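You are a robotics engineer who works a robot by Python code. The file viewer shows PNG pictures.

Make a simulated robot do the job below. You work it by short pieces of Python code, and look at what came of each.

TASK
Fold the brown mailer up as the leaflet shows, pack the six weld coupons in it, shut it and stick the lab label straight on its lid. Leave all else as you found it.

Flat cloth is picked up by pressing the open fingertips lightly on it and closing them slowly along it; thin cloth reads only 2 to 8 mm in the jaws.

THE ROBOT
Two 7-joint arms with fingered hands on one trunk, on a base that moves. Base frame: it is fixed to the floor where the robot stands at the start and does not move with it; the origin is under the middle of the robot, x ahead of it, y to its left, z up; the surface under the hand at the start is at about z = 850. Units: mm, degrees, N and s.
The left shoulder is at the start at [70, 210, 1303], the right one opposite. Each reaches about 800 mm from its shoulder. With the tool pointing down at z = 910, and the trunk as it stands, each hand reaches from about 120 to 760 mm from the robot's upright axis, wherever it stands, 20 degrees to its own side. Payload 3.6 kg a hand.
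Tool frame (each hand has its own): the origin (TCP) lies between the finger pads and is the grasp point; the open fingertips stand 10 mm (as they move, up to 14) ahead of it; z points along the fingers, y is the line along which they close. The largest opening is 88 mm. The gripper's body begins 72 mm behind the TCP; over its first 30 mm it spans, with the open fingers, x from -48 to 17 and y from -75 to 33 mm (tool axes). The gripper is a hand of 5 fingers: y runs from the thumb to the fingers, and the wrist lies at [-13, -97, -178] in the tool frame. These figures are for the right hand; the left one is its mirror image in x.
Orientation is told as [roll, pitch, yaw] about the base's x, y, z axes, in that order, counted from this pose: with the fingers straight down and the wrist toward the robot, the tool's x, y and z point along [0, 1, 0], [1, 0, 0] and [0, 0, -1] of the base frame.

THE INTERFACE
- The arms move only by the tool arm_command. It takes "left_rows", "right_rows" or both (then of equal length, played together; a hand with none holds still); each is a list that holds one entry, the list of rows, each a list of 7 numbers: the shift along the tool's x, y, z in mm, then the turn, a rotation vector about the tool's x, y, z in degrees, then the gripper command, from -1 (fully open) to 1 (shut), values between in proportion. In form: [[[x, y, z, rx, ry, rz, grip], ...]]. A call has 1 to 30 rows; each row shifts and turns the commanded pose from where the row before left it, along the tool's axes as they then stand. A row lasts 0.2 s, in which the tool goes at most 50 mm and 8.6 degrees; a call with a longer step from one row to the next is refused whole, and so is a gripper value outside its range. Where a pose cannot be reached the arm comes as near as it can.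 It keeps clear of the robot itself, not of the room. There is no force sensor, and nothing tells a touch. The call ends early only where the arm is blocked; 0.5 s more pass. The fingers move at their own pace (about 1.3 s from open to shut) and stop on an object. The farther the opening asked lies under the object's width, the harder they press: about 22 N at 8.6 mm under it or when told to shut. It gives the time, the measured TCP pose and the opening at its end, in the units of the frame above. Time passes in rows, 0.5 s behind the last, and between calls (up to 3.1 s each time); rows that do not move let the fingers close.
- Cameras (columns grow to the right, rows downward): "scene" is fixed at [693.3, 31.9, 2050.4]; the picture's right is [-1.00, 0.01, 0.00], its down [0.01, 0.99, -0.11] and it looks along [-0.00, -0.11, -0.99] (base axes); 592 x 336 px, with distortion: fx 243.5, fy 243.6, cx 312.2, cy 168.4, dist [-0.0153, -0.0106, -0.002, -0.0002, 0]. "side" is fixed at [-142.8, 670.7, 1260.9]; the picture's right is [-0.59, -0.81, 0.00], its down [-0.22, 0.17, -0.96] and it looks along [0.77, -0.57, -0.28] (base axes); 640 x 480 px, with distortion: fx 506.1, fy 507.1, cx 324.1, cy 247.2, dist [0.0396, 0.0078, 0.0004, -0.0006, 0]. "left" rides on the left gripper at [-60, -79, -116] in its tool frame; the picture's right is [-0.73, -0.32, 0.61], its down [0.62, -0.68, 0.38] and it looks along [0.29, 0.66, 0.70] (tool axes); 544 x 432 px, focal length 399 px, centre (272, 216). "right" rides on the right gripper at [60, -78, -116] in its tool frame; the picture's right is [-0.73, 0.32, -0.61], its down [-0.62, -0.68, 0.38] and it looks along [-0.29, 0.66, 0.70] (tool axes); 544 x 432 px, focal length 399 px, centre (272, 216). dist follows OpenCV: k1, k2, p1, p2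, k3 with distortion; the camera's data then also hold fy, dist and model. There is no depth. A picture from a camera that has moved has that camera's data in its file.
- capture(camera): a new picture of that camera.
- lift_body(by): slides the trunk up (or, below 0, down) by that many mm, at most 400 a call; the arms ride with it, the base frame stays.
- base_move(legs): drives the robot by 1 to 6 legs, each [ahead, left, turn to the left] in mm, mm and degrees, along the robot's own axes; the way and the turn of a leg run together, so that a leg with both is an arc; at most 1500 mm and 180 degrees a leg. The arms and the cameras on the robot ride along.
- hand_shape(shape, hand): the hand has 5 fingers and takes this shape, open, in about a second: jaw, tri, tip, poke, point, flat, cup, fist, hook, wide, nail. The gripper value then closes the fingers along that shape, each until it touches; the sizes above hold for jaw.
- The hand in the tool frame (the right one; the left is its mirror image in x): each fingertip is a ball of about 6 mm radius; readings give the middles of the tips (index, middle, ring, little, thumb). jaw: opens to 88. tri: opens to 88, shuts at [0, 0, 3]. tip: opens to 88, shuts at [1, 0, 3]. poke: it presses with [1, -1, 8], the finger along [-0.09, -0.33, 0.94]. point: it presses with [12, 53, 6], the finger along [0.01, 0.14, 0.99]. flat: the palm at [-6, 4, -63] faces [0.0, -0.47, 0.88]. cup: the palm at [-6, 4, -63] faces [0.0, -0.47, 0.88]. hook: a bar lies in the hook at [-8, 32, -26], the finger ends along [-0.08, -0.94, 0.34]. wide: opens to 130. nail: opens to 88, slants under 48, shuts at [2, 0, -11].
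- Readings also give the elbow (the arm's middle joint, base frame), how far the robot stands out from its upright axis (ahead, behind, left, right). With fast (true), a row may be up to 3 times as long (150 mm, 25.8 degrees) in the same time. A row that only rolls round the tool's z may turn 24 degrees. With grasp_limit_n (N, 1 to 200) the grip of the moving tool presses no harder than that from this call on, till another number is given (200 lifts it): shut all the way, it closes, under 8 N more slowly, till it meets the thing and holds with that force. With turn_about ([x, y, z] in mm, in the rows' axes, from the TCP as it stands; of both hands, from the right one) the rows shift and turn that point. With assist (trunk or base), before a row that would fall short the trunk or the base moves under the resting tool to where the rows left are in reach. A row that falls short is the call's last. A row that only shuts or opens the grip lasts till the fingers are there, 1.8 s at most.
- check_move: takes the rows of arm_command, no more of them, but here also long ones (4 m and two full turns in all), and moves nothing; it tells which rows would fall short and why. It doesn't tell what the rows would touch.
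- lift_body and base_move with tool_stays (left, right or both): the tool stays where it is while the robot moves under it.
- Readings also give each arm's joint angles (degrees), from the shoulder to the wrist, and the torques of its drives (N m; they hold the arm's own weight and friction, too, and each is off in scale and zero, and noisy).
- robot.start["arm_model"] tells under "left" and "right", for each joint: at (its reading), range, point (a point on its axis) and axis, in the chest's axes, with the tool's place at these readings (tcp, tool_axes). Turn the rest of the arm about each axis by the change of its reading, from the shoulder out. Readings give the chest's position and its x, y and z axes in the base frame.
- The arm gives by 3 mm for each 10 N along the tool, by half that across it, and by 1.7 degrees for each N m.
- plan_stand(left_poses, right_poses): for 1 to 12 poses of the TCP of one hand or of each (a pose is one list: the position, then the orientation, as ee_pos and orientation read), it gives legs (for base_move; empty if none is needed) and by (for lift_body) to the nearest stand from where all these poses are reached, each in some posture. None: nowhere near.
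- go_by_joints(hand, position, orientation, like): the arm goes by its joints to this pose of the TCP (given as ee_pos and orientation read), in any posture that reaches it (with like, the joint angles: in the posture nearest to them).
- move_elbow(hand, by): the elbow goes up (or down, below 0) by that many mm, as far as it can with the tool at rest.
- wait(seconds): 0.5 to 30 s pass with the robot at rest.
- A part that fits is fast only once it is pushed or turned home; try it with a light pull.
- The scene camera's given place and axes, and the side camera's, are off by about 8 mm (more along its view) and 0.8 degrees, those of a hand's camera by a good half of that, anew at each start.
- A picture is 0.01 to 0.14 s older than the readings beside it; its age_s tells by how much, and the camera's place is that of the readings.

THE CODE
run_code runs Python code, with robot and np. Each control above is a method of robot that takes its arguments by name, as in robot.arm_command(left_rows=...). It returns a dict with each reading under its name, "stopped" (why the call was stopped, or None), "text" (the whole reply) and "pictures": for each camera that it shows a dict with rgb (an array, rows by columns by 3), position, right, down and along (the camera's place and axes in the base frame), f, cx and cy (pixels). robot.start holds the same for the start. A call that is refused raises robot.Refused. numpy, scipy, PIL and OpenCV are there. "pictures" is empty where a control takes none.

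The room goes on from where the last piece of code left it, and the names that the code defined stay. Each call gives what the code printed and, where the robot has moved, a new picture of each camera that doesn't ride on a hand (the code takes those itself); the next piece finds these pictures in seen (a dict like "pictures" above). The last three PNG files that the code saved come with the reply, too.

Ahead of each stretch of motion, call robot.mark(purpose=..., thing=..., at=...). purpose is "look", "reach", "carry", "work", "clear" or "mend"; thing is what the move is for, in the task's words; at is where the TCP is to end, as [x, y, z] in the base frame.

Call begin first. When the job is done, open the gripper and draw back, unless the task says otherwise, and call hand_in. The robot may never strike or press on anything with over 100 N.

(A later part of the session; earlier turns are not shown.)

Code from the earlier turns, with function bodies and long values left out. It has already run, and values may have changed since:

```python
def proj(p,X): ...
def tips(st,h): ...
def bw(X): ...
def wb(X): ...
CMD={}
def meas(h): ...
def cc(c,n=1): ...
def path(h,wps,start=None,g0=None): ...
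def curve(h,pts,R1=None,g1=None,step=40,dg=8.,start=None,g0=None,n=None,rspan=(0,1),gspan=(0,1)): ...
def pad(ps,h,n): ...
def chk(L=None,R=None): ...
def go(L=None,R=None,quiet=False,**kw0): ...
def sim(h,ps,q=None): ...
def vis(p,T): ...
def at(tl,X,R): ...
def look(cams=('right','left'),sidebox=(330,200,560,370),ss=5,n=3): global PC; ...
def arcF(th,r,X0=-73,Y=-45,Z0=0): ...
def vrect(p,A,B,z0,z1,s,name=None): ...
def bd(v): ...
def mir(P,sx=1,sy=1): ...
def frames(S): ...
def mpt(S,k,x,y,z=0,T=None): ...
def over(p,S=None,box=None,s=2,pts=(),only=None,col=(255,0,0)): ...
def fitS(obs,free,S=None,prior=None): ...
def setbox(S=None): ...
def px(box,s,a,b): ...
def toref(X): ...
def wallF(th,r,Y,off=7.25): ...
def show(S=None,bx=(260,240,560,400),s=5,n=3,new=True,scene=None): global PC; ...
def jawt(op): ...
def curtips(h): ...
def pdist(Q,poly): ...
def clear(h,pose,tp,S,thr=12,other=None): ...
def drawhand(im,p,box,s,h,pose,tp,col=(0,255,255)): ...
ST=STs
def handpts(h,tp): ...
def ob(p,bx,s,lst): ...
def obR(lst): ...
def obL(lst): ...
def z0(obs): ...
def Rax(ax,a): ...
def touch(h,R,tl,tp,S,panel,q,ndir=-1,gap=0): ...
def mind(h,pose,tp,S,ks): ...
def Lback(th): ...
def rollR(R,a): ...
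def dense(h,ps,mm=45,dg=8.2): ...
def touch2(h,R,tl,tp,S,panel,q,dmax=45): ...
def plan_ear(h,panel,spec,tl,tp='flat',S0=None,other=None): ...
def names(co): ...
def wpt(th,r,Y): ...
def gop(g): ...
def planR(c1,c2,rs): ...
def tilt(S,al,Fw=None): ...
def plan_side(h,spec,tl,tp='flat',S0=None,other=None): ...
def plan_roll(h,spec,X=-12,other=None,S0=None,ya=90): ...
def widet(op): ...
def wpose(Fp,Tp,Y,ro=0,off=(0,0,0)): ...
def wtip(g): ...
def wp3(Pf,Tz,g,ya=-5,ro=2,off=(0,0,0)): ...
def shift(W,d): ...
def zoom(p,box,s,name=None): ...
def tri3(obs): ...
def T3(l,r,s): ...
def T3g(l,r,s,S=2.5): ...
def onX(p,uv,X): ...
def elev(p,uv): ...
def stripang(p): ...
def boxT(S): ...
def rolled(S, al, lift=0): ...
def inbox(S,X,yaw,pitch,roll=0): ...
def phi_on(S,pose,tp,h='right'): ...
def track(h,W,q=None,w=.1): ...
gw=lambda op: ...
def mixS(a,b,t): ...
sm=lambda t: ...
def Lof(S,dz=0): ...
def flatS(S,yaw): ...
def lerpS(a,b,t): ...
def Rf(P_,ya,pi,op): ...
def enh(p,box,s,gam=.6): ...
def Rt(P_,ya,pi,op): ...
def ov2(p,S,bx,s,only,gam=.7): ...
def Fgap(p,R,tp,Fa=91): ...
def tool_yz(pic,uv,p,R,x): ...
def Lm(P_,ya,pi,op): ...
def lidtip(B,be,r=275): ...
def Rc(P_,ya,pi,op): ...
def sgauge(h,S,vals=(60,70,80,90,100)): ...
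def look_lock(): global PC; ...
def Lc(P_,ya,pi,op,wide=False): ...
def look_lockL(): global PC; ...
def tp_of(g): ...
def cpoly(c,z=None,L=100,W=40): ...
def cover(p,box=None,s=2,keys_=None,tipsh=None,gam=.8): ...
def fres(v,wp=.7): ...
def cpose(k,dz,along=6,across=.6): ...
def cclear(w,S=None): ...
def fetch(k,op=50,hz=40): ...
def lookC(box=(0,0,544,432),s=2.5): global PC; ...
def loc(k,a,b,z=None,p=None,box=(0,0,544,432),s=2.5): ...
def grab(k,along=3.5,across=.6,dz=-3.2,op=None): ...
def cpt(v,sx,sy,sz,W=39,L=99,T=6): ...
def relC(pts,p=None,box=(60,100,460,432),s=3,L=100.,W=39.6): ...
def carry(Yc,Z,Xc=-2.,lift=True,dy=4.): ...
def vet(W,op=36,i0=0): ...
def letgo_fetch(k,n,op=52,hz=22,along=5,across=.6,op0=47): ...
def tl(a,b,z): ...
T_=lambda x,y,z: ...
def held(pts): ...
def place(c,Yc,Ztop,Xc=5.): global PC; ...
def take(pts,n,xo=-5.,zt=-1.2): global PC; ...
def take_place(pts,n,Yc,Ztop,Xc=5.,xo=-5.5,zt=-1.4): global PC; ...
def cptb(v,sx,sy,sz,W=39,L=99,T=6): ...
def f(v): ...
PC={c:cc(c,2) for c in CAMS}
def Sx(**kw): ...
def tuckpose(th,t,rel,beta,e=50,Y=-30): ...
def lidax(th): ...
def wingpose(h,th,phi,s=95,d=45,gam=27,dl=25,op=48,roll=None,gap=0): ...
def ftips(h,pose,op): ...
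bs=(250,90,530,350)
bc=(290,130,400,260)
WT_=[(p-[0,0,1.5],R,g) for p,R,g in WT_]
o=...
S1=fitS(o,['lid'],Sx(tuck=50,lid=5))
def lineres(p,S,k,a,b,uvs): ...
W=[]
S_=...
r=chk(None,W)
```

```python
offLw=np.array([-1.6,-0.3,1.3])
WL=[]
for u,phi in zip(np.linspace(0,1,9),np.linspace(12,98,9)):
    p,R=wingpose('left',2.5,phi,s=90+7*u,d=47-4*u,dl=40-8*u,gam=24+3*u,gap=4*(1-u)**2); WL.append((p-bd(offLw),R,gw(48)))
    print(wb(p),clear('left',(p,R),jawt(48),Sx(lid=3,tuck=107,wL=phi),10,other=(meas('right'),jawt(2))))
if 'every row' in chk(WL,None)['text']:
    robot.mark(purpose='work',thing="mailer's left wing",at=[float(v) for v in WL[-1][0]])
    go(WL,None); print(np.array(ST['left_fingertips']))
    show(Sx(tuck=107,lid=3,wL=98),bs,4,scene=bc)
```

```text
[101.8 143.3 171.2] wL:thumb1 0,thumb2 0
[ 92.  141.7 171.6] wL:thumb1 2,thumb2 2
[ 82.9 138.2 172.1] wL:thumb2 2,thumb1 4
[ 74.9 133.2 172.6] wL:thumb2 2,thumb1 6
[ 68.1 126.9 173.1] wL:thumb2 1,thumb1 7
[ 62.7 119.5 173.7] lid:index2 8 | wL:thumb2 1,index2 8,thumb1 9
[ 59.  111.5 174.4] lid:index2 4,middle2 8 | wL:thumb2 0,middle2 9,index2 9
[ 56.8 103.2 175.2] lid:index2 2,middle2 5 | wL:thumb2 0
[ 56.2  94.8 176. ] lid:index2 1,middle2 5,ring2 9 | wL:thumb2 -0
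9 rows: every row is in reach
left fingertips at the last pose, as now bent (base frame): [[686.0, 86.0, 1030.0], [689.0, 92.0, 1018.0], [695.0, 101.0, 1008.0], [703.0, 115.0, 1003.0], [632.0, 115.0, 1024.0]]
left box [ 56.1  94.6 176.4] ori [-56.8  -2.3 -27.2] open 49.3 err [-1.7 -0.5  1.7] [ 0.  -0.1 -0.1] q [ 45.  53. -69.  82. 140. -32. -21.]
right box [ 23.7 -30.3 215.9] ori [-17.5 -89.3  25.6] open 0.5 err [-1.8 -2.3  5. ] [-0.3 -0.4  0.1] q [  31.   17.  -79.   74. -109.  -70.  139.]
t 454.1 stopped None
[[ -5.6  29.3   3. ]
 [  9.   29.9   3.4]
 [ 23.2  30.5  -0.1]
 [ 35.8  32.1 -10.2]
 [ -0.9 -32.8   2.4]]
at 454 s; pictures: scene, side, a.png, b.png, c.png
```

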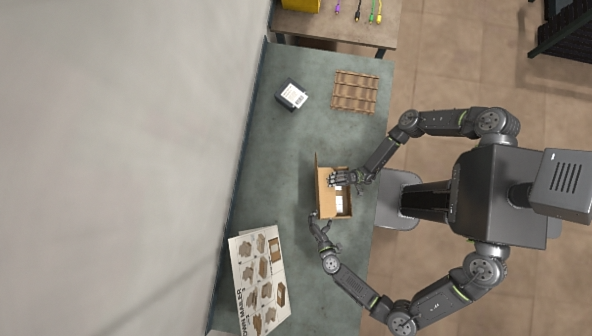

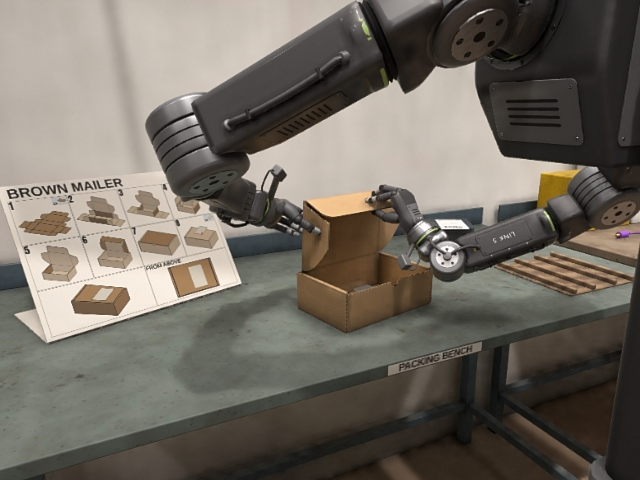

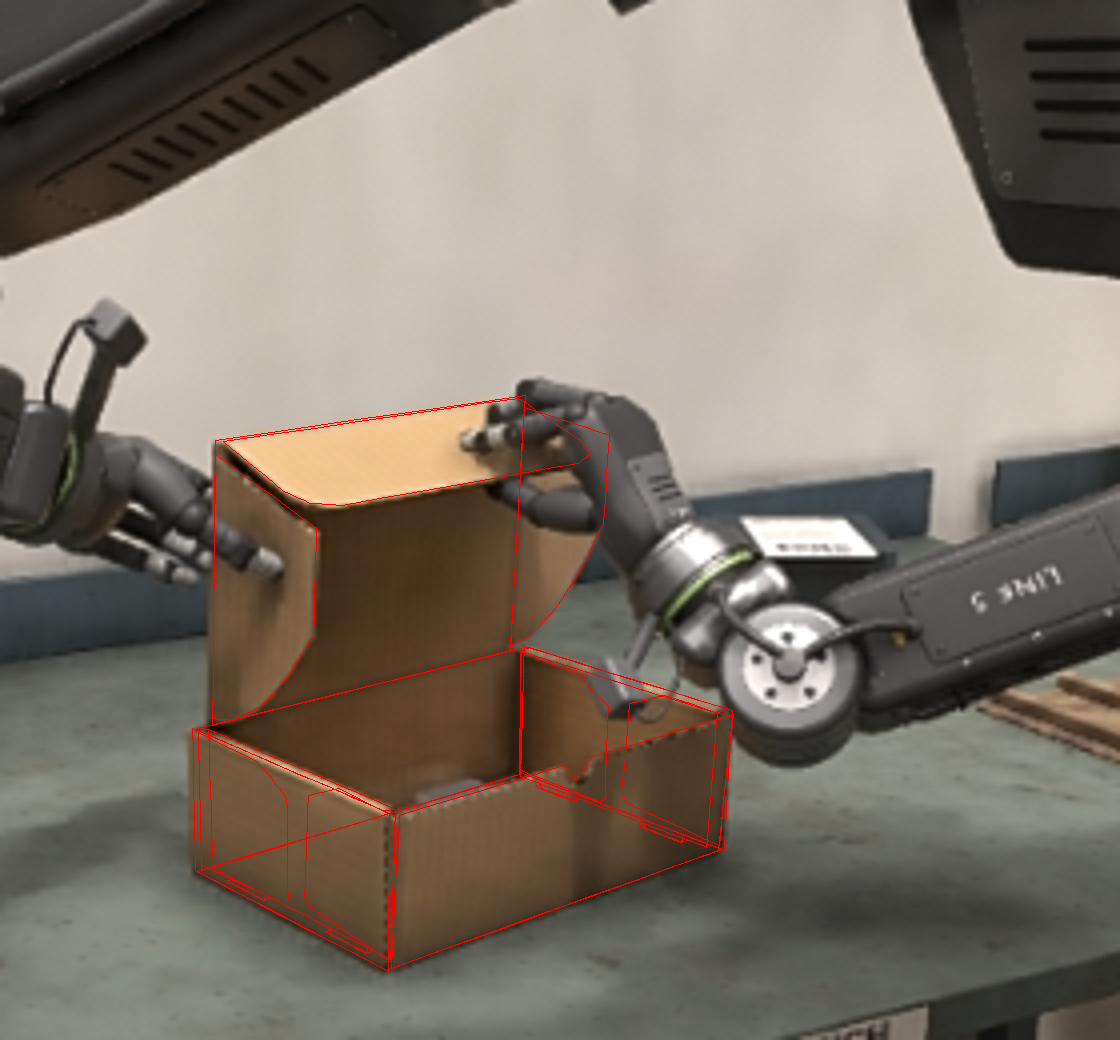

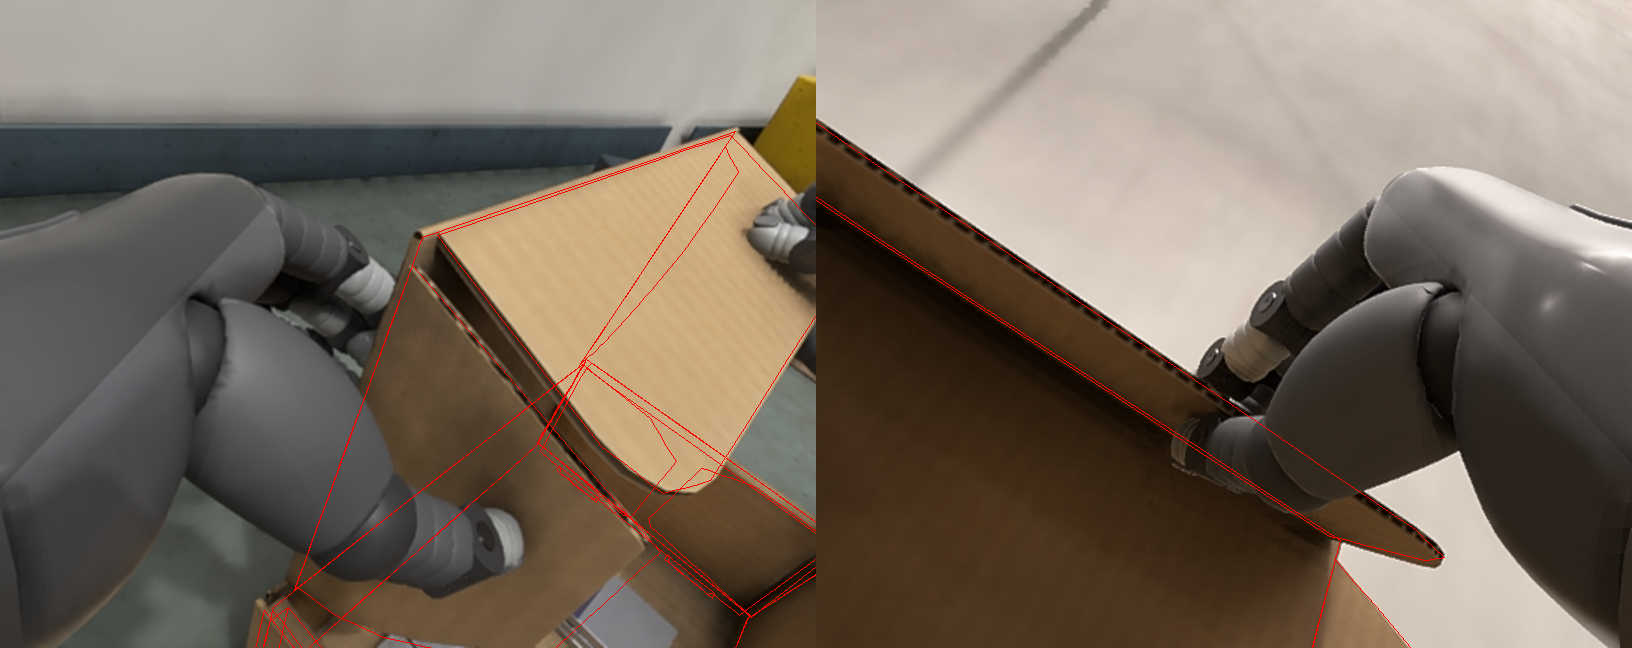

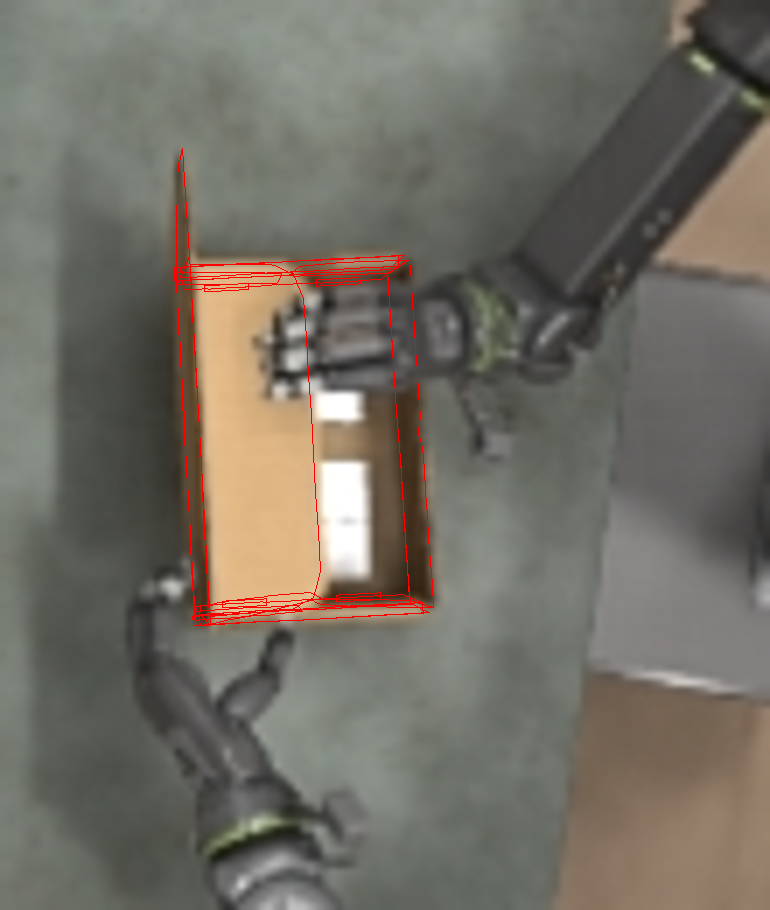

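```python
offRw=np.array([0.3,-2.3,1.5])
p0=wb(CMD['right'][0]); R0c=CMD['right'][1]
W0=path('right',[(bw(p0+[-3,0,10]),None,gw(22),-2),(bw(p0+[-40,-25,22]),None,gw(48),-2)])
pRs,RRs=wingpose('right',2.5,1,s=70,d=52,dl=56,gam=14,gap=17); pRs=pRs-bd(offRw)
WR=curve('right',[bw((-45,-170,250)),bw((30,-290,215)),bw((135,-240,175)),pRs],RRs,gw(48),30,start=W0[-1][:2],g0=W0[-1][2],rspan=(0,.8))
Sn=Sx(tuck=65,lid=3,wL=97,wR=1)
for w in W0+WR: print(wb(w[0]),clear('right',w[:2],jawt((1-w[2])*65),Sn,16))
WS=[]
for u,phi in zip(np.linspace(0,1,10),np.linspace(2,98,10)):
    p,R=wingpose('right',2.5,phi,s=70+27*u**2,d=52-9*u**2,dl=56-16*u**2,gam=14+13*u**2,gap=8*(1-u)**2); WS.append((p-bd(offRw),R,gw(48)))
    print(wb(p),clear('right',(p,R),jawt(48),dict(Sn,wR=phi),10))
r=chk(None,W0+WR); r=chk(None,W0+WR+WS)
for t in track('right',W0+WR+WS)[::3]: print(t)
```

```text
[ 23.9 -28.  215.9] tuck:middle1 -5,ring1 -4,middle2 -4
[ 22.4 -28.  220.9] tuck:index1 -7,index2 -7,ring2 -7
[  3.9 -40.5 226.9] tuck:ring2 -7,middle2 -7,index2 -6
[-14.6 -53.  232.9] tuck:middle2 9,ring2 10,index2 11
[-19.  -75.7 235.5] tuck:middle2 11,index2 13
[-20.7 -98.8 236.8] tuck:index2 16
[ -19.6 -122.   236.7] 
[ -15.5 -144.8  235.3] 
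[  -8.4 -166.8  232.5] 
[   1.9 -187.1  228.2] 
[  15.4 -205.   222.3] 
[  32.2 -219.2  214.8] 
[  51.6 -228.   205.8] 
[  72.3 -229.8  195.6] 
[  92.  -223.9  185. ] 
[ 108.3 -211.   174.8] 
[ 119.7 -193.   165.6] 
[ 125.5 -172.   157.7] wR:thumb1 11,thumb2 11
[ 125.9 -149.8  151.1] wR:thumb1 7,thumb2 7,thumb0 12
[ 116.2 -152.2  152.2] wR:thumb1 -1,thumb2 -1,thumb0 5
[ 104.7 -153.2  152. ] wR:thumb1 -1,thumb2 -1,thumb0 7
[  93.4 -151.5  152.5] wR:thumb1 -0,thumb2 -0,thumb0 10
[  83.  -147.3  153.7] wR:thumb1 1,thumb2 1
[  73.9 -141.   155.6] wR:thumb1 2,thumb2 2
[  66.6 -133.   158.2] wR:thumb2 2,thumb1 4
[  61.1 -123.8  161.6] lid:index2 7 | wR:thumb2 1,thumb1 6,index2 7
[  57.6 -114.1  165.7] lid:index2 3,middle2 7 | wR:thumb2 0,index2 6,middle2 7
[  56.  -104.2  170.6] lid:index2 1,middle2 6 | wR:thumb2 0,middle2 9,thumb1 10
[ 56.1 -94.7 176.2] lid:index2 1,middle2 5 | wR:thumb2 -0
19 rows: every row is in reach
right fingertips at the last pose, as now bent (base frame): [[739.0, -133.0, 1002.0], [743.0, -145.0, 996.0], [746.0, -158.0, 989.0], [750.0, -174.0, 992.0], [728.0, -142.0, 1000.0]]
29 rows: every row is in reach
right fingertips at the last pose, as now bent (base frame): [[665.0, -78.0, 1027.0], [671.0, -87.0, 1018.0], [676.0, -97.0, 1008.0], [683.0, -112.0, 1006.0], [656.0, -89.0, 1025.0]]
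(array([  29.,   16.,  -76.,   74., -111.,  -68.,  139.]), np.float64(0.1), 13)
(array([  23.,   24.,  -71.,   88., -113.,  -65.,  136.]), np.float64(0.0), 16)
(array([ 22.,  44., -65., 109., -88., -42., 133.]), np.float64(0.1), 35)
(array([ 34.,  56., -65., 109., -58., -19., 131.]), np.float64(0.1), 35)
(array([ 67.,  53., -93.,  87., -35.,   6., 136.]), np.float64(0.2), 36)
(array([  75.,   28., -104.,   45.,  -29.,   40.,  146.]), np.float64(0.3), 26)
(array([  73.,   18., -105.,   38.,  -28.,   37.,  147.]), np.float64(0.1), 25)
(array([  75.,   26., -109.,   55.,  -27.,   29.,  148.]), np.float64(0.1), 24)
(array([  75.,   29., -110.,   62.,  -23.,   30.,  145.]), np.float64(0.0), 27)
(array([  73.,   26., -106.,   56.,  -18.,   40.,  141.]), np.float64(0.1), 31)
at 454 s; pictures: scene, side
```

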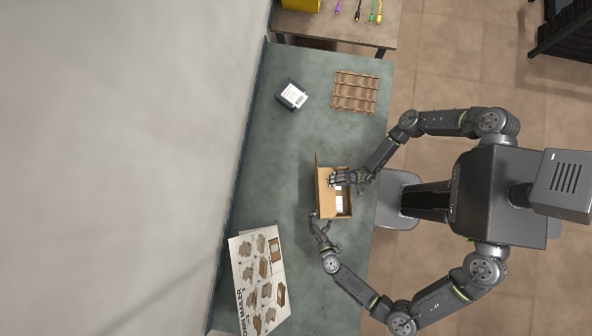

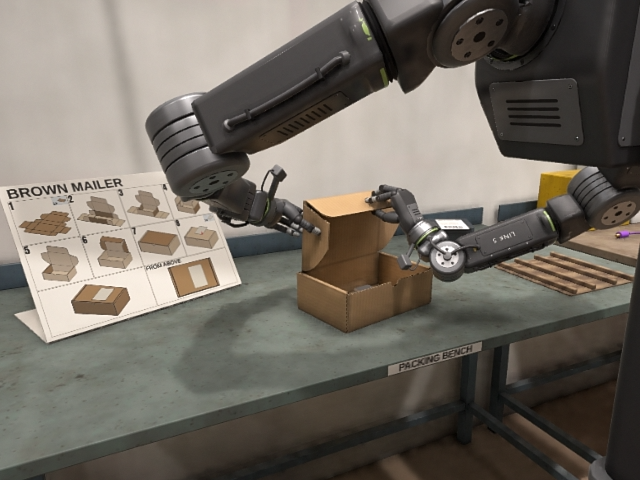

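```python
W0=path('right',[(bw(p0+[0,0,7]),None,gw(20),-1),(bw(p0+[0,0,16]),None,gw(36),-1),(bw(p0+[-3,-3,25]),None,gw(48),-1),(bw(p0+[-28,-22,30]),None,gw(48),-1)])
WR=curve('right',[bw((-45,-150,255)),bw((30,-290,215)),bw((135,-240,175)),pRs],RRs,gw(48),30,start=W0[-1][:2],g0=W0[-1][2],rspan=(0,.8))
for w in (W0+WR)[:9]: print(wb(w[0]),clear('right',w[:2],jawt((1-w[2])*65),Sn,16))
if 'every row' in chk(None,W0+WR)['text']:
    robot.mark(purpose='reach',thing="mailer's right wing",at=[float(v) for v in pRs])
    go(None,W0+WR)
    show(Sn,bs,4,scene=bc)
```

```text
[ 25.4 -28.  217.9] tuck:ring1 -8,middle1 -7,ring2 -7
[ 25.4 -28.  226.9] tuck:little2 -4,little1 -3,index2 -1
[ 22.4 -31.  235.9] tuck:little2 8,little1 10,index2 11
[ -2.6 -50.  240.9] tuck:index2 10,middle2 10,ring2 10
[ -9.6 -71.7 243. ] tuck:middle2 12,index2 13,ring2 15
[-13.1 -94.4 243.5] tuck:index2 14,middle2 16
[ -13.1 -117.3  242.4] 
[  -9.9 -139.9  239.9] 
[  -3.4 -161.5  236.1] 
19 rows: every row is in reach
right fingertips at the last pose, as now bent (base frame): [[739.0, -133.0, 1002.0], [744.0, -145.0, 996.0], [746.0, -158.0, 989.0], [750.0, -174.0, 992.0], [728.0, -142.0, 1000.0]]
left box [ 57.5  93.8 175.7] ori [-56.7  -2.3 -27.1] open 47.6 err [-0.3 -1.3  1. ] [ 0.1 -0.1 -0. ] q [ 45.  53. -69.  82. 140. -31. -21.]
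right box [ 126.5 -154.   150.6] ori [33.2 -2.  14.3] open 47.2 err [ 0.7 -4.2 -0.5] [-0.3  0.4  0.3] q [  73.   19. -106.   41.  -28.   36.  147.]
t 458.5 stopped None
at 459 s; pictures: scene, side, a.png, b.png, c.png
```

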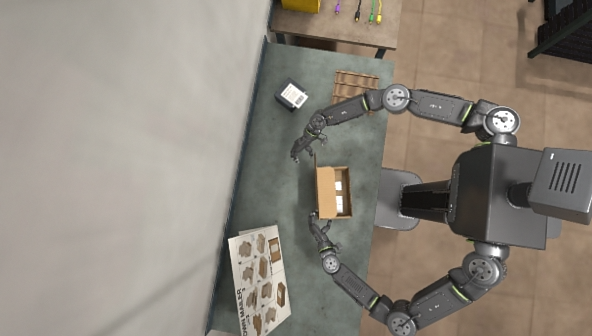

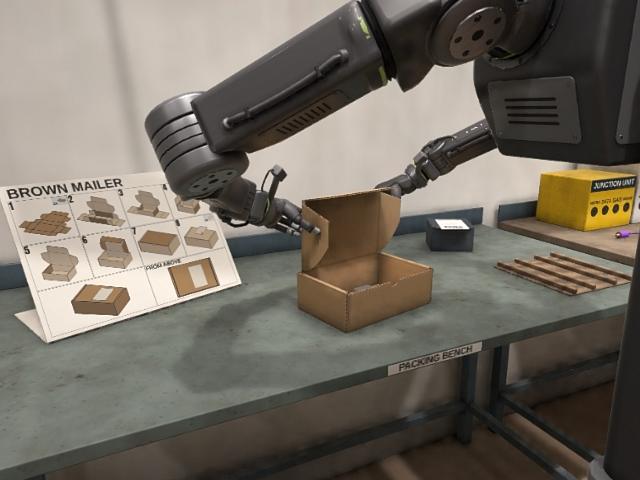

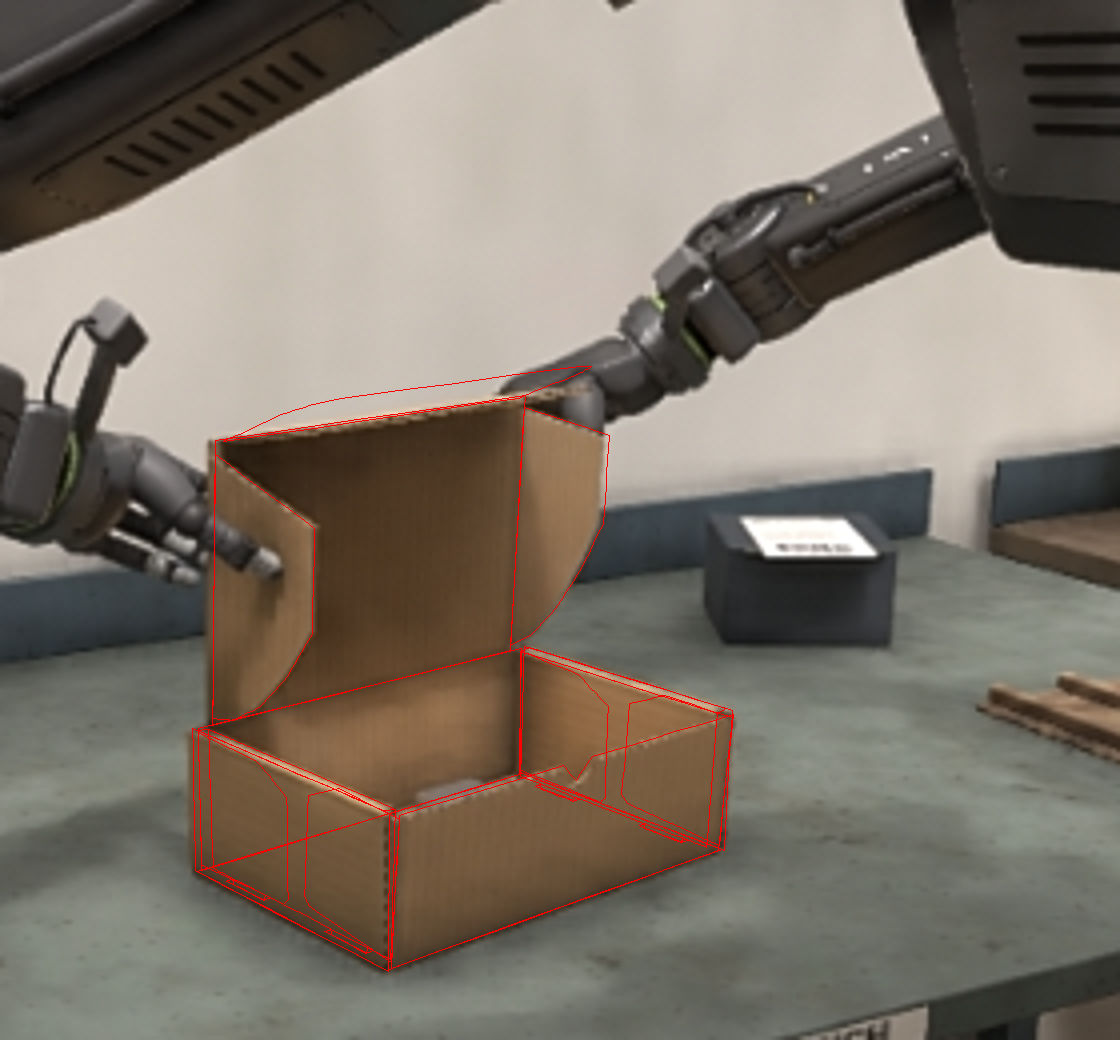

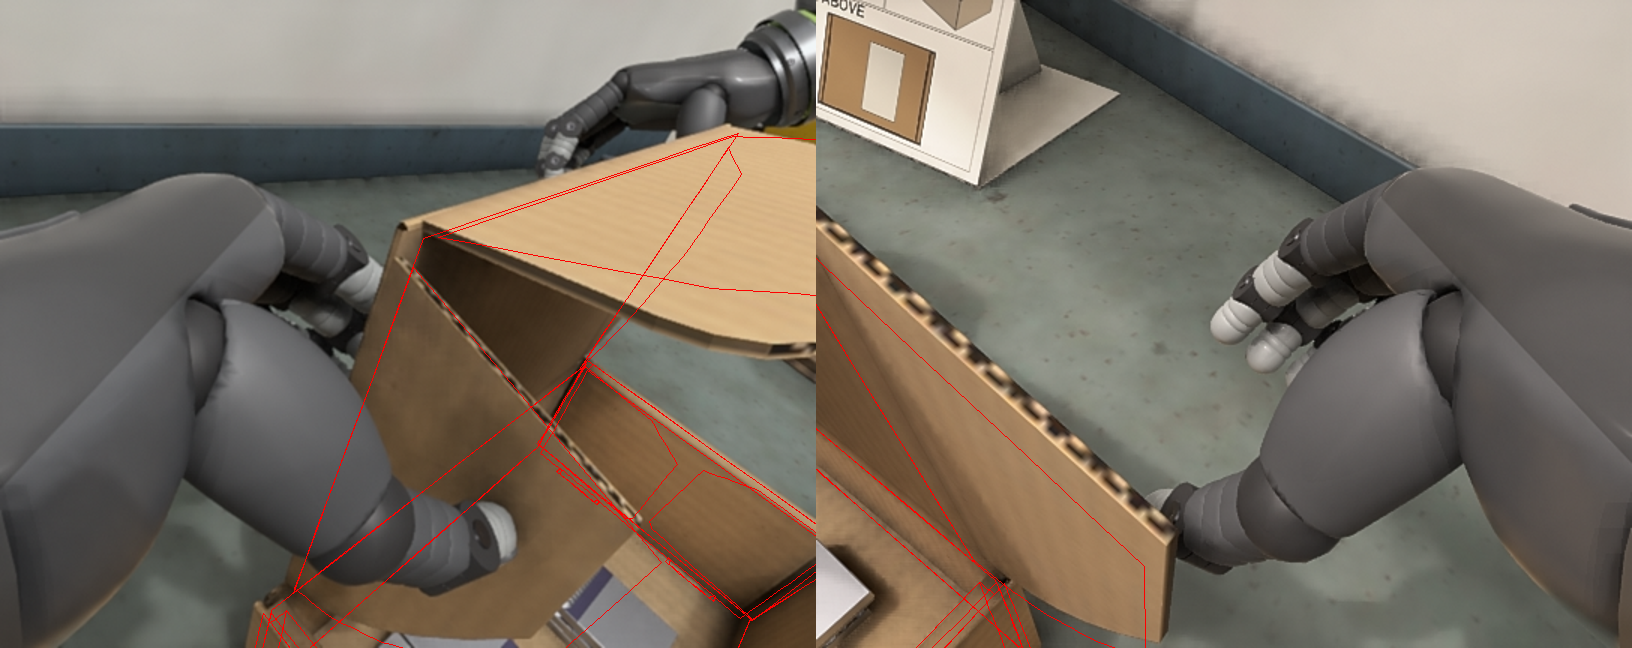

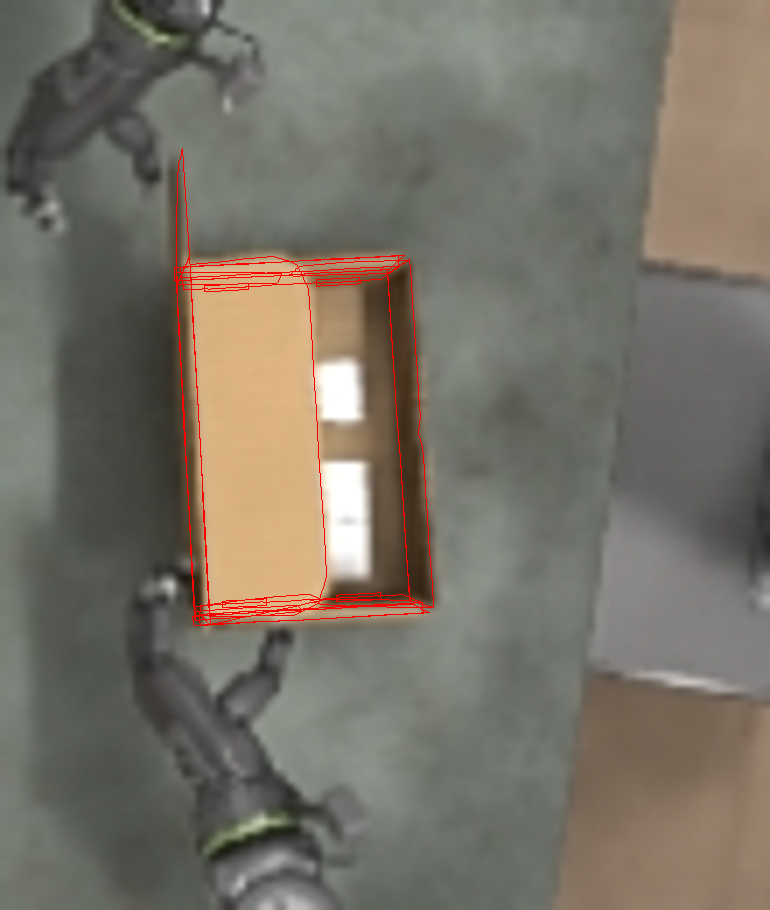

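```python
PLF=cc('right',6)
offRw=np.array([0.5,-3.5,0.5]); WS=[]
for u,phi in zip(np.linspace(0,1,10),np.linspace(2,98,10)):
    p,R=wingpose('right',2,phi,s=70+27*u**2,d=52-9*u**2,dl=56-16*u**2,gam=14+13*u**2,gap=8*(1-u)**2); WS.append((p-bd(offRw),R,gw(48)))
robot.mark(purpose='work',thing="mailer's right wing",at=[float(v) for v in WS[-1][0]])
go(None,WS[:6])
show(Sx(tuck=76,lid=2,wL=97,wR=55),bs,4,scene=bc)
```

```text
left box [ 57.   91.9 175.4] ori [-56.7  -2.2 -27.1] open 49.3 err [-0.8 -3.2  0.7] [ 0.2 -0.1 -0. ] q [ 45.  53. -69.  82. 140. -31. -21.]
right box [  67.6 -133.7  159.1] ori [38.2 -1.8 18.2] open 47.5 err [ 0.9 -4.2  1.3] [-0.1  0.1  0.2] q [  75.   30. -107.   63.  -28.   30.  149.]
t 460.3 stopped None
at 460 s; pictures: scene, side, a.png, b.png, c.png
```

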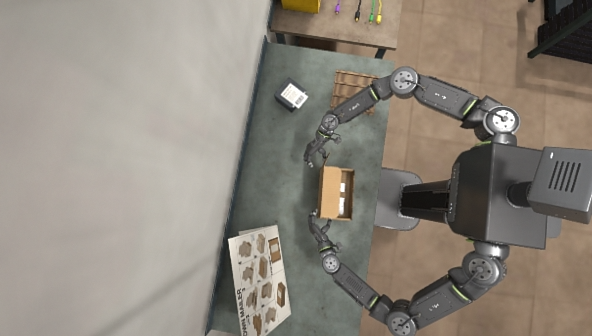

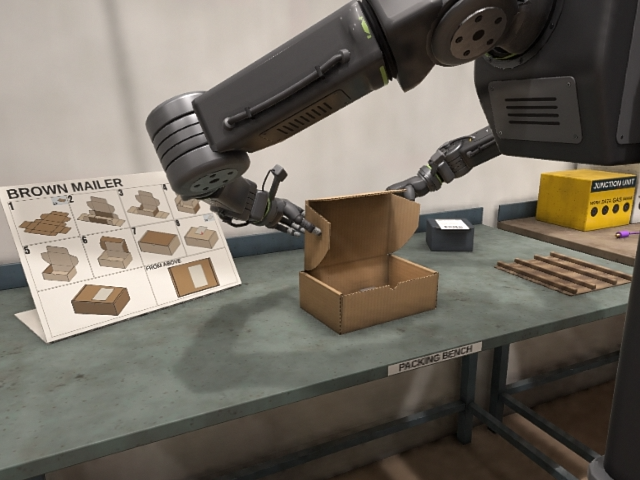

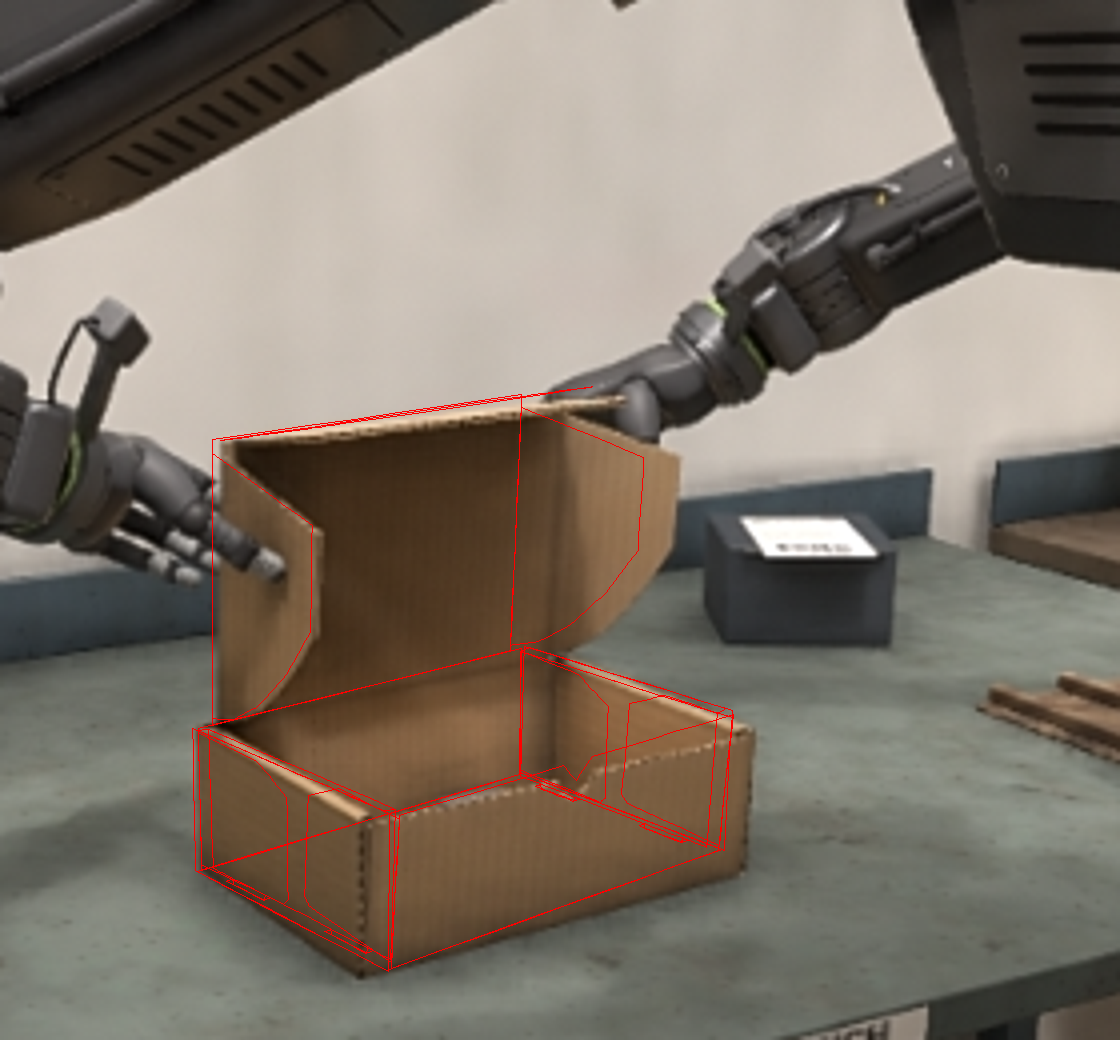

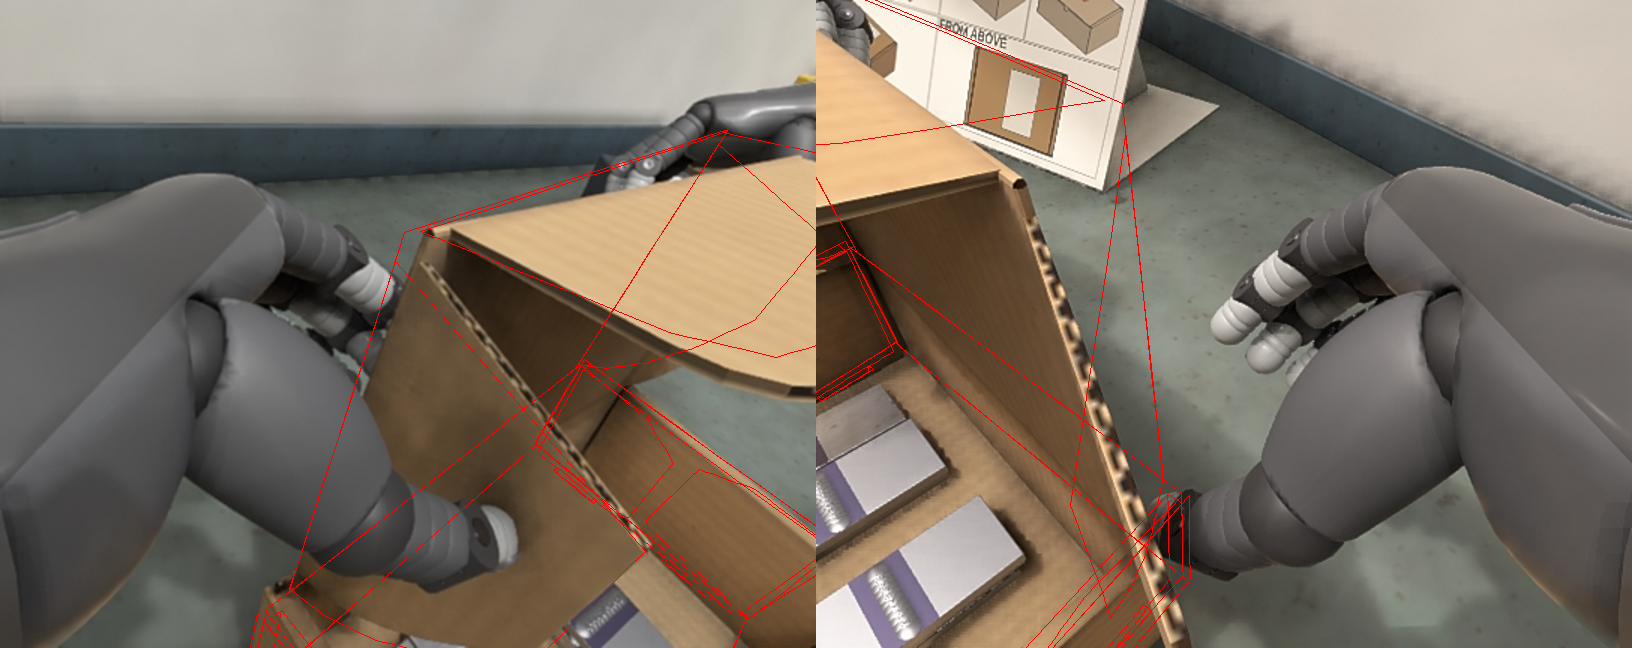

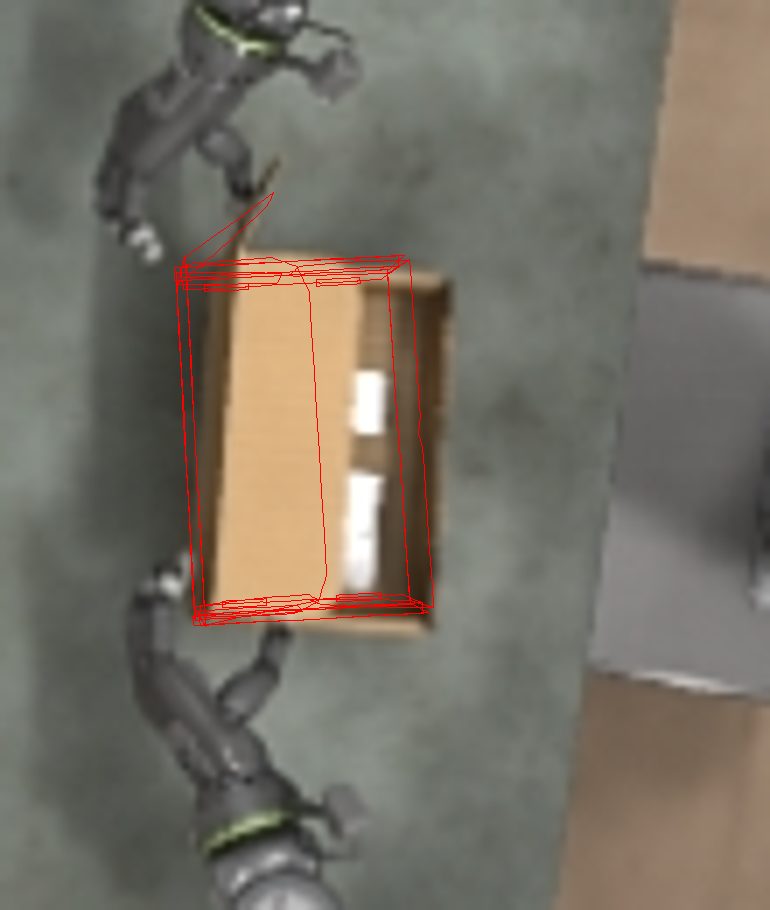

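```python
o=z0(ob(PC['side'],bs,4,[('lid',(302,106),222,445),('wL',(271.5,175.3),322,532),('wL',(219,175.3),320,637),('wR',(271.5,-175.3),680,457),('wR',(219,-175.3),676,548),('oL',(77,196,-1.25),203,728),('oL',(77,118,-1.25),203,867),('F',(-75.5,115,-1.25),364,975),('F',(-75.5,-115,-1.25),745,872),('F',(-153,-115,-1.25),753,731),('F',(-153,115,-1.25),368,822)])
 +obR([('lid',(302,-106,0),1019,184)])+obL([('lid',(302,106,0),427,232),('wL',(271.5,175.3),648,548),('wL',(295,106),425,266)])+ob(PC['scene'],bc,7,[('wR',(271.5,-175.3),278,158)]))
S1=fitS(o,['x','y','yaw','lid','wL','wR'],Sx(tuck=76,lid=5,wL=100,wR=25,yaw=5,x=50))
show(S1,bs,4,new=False,scene=bc)
```

```text
{'x': np.float64(53.8), 'y': np.float64(33.3), 'yaw': np.float64(4.7), 'lid': np.float64(5.1), 'wL': np.float64(102.7), 'wR': np.float64(23.1)} res [ 1.2 -1.4 -0.1 -0.  -0.7 -0.3  1.2 -0.4 -0.2 -0.5 -1.6 -1.5 -0.9 -1.  -0.2 -1.2 -2.1 -0.5 -0.5  0.   0.4 -1.3 -0.5 -4.5  5.7 -0.2  0.6  0.2 -0.4 -4.8  0.6
 -1. ]
at 460 s; pictures: a.png, b.png, c.png
```

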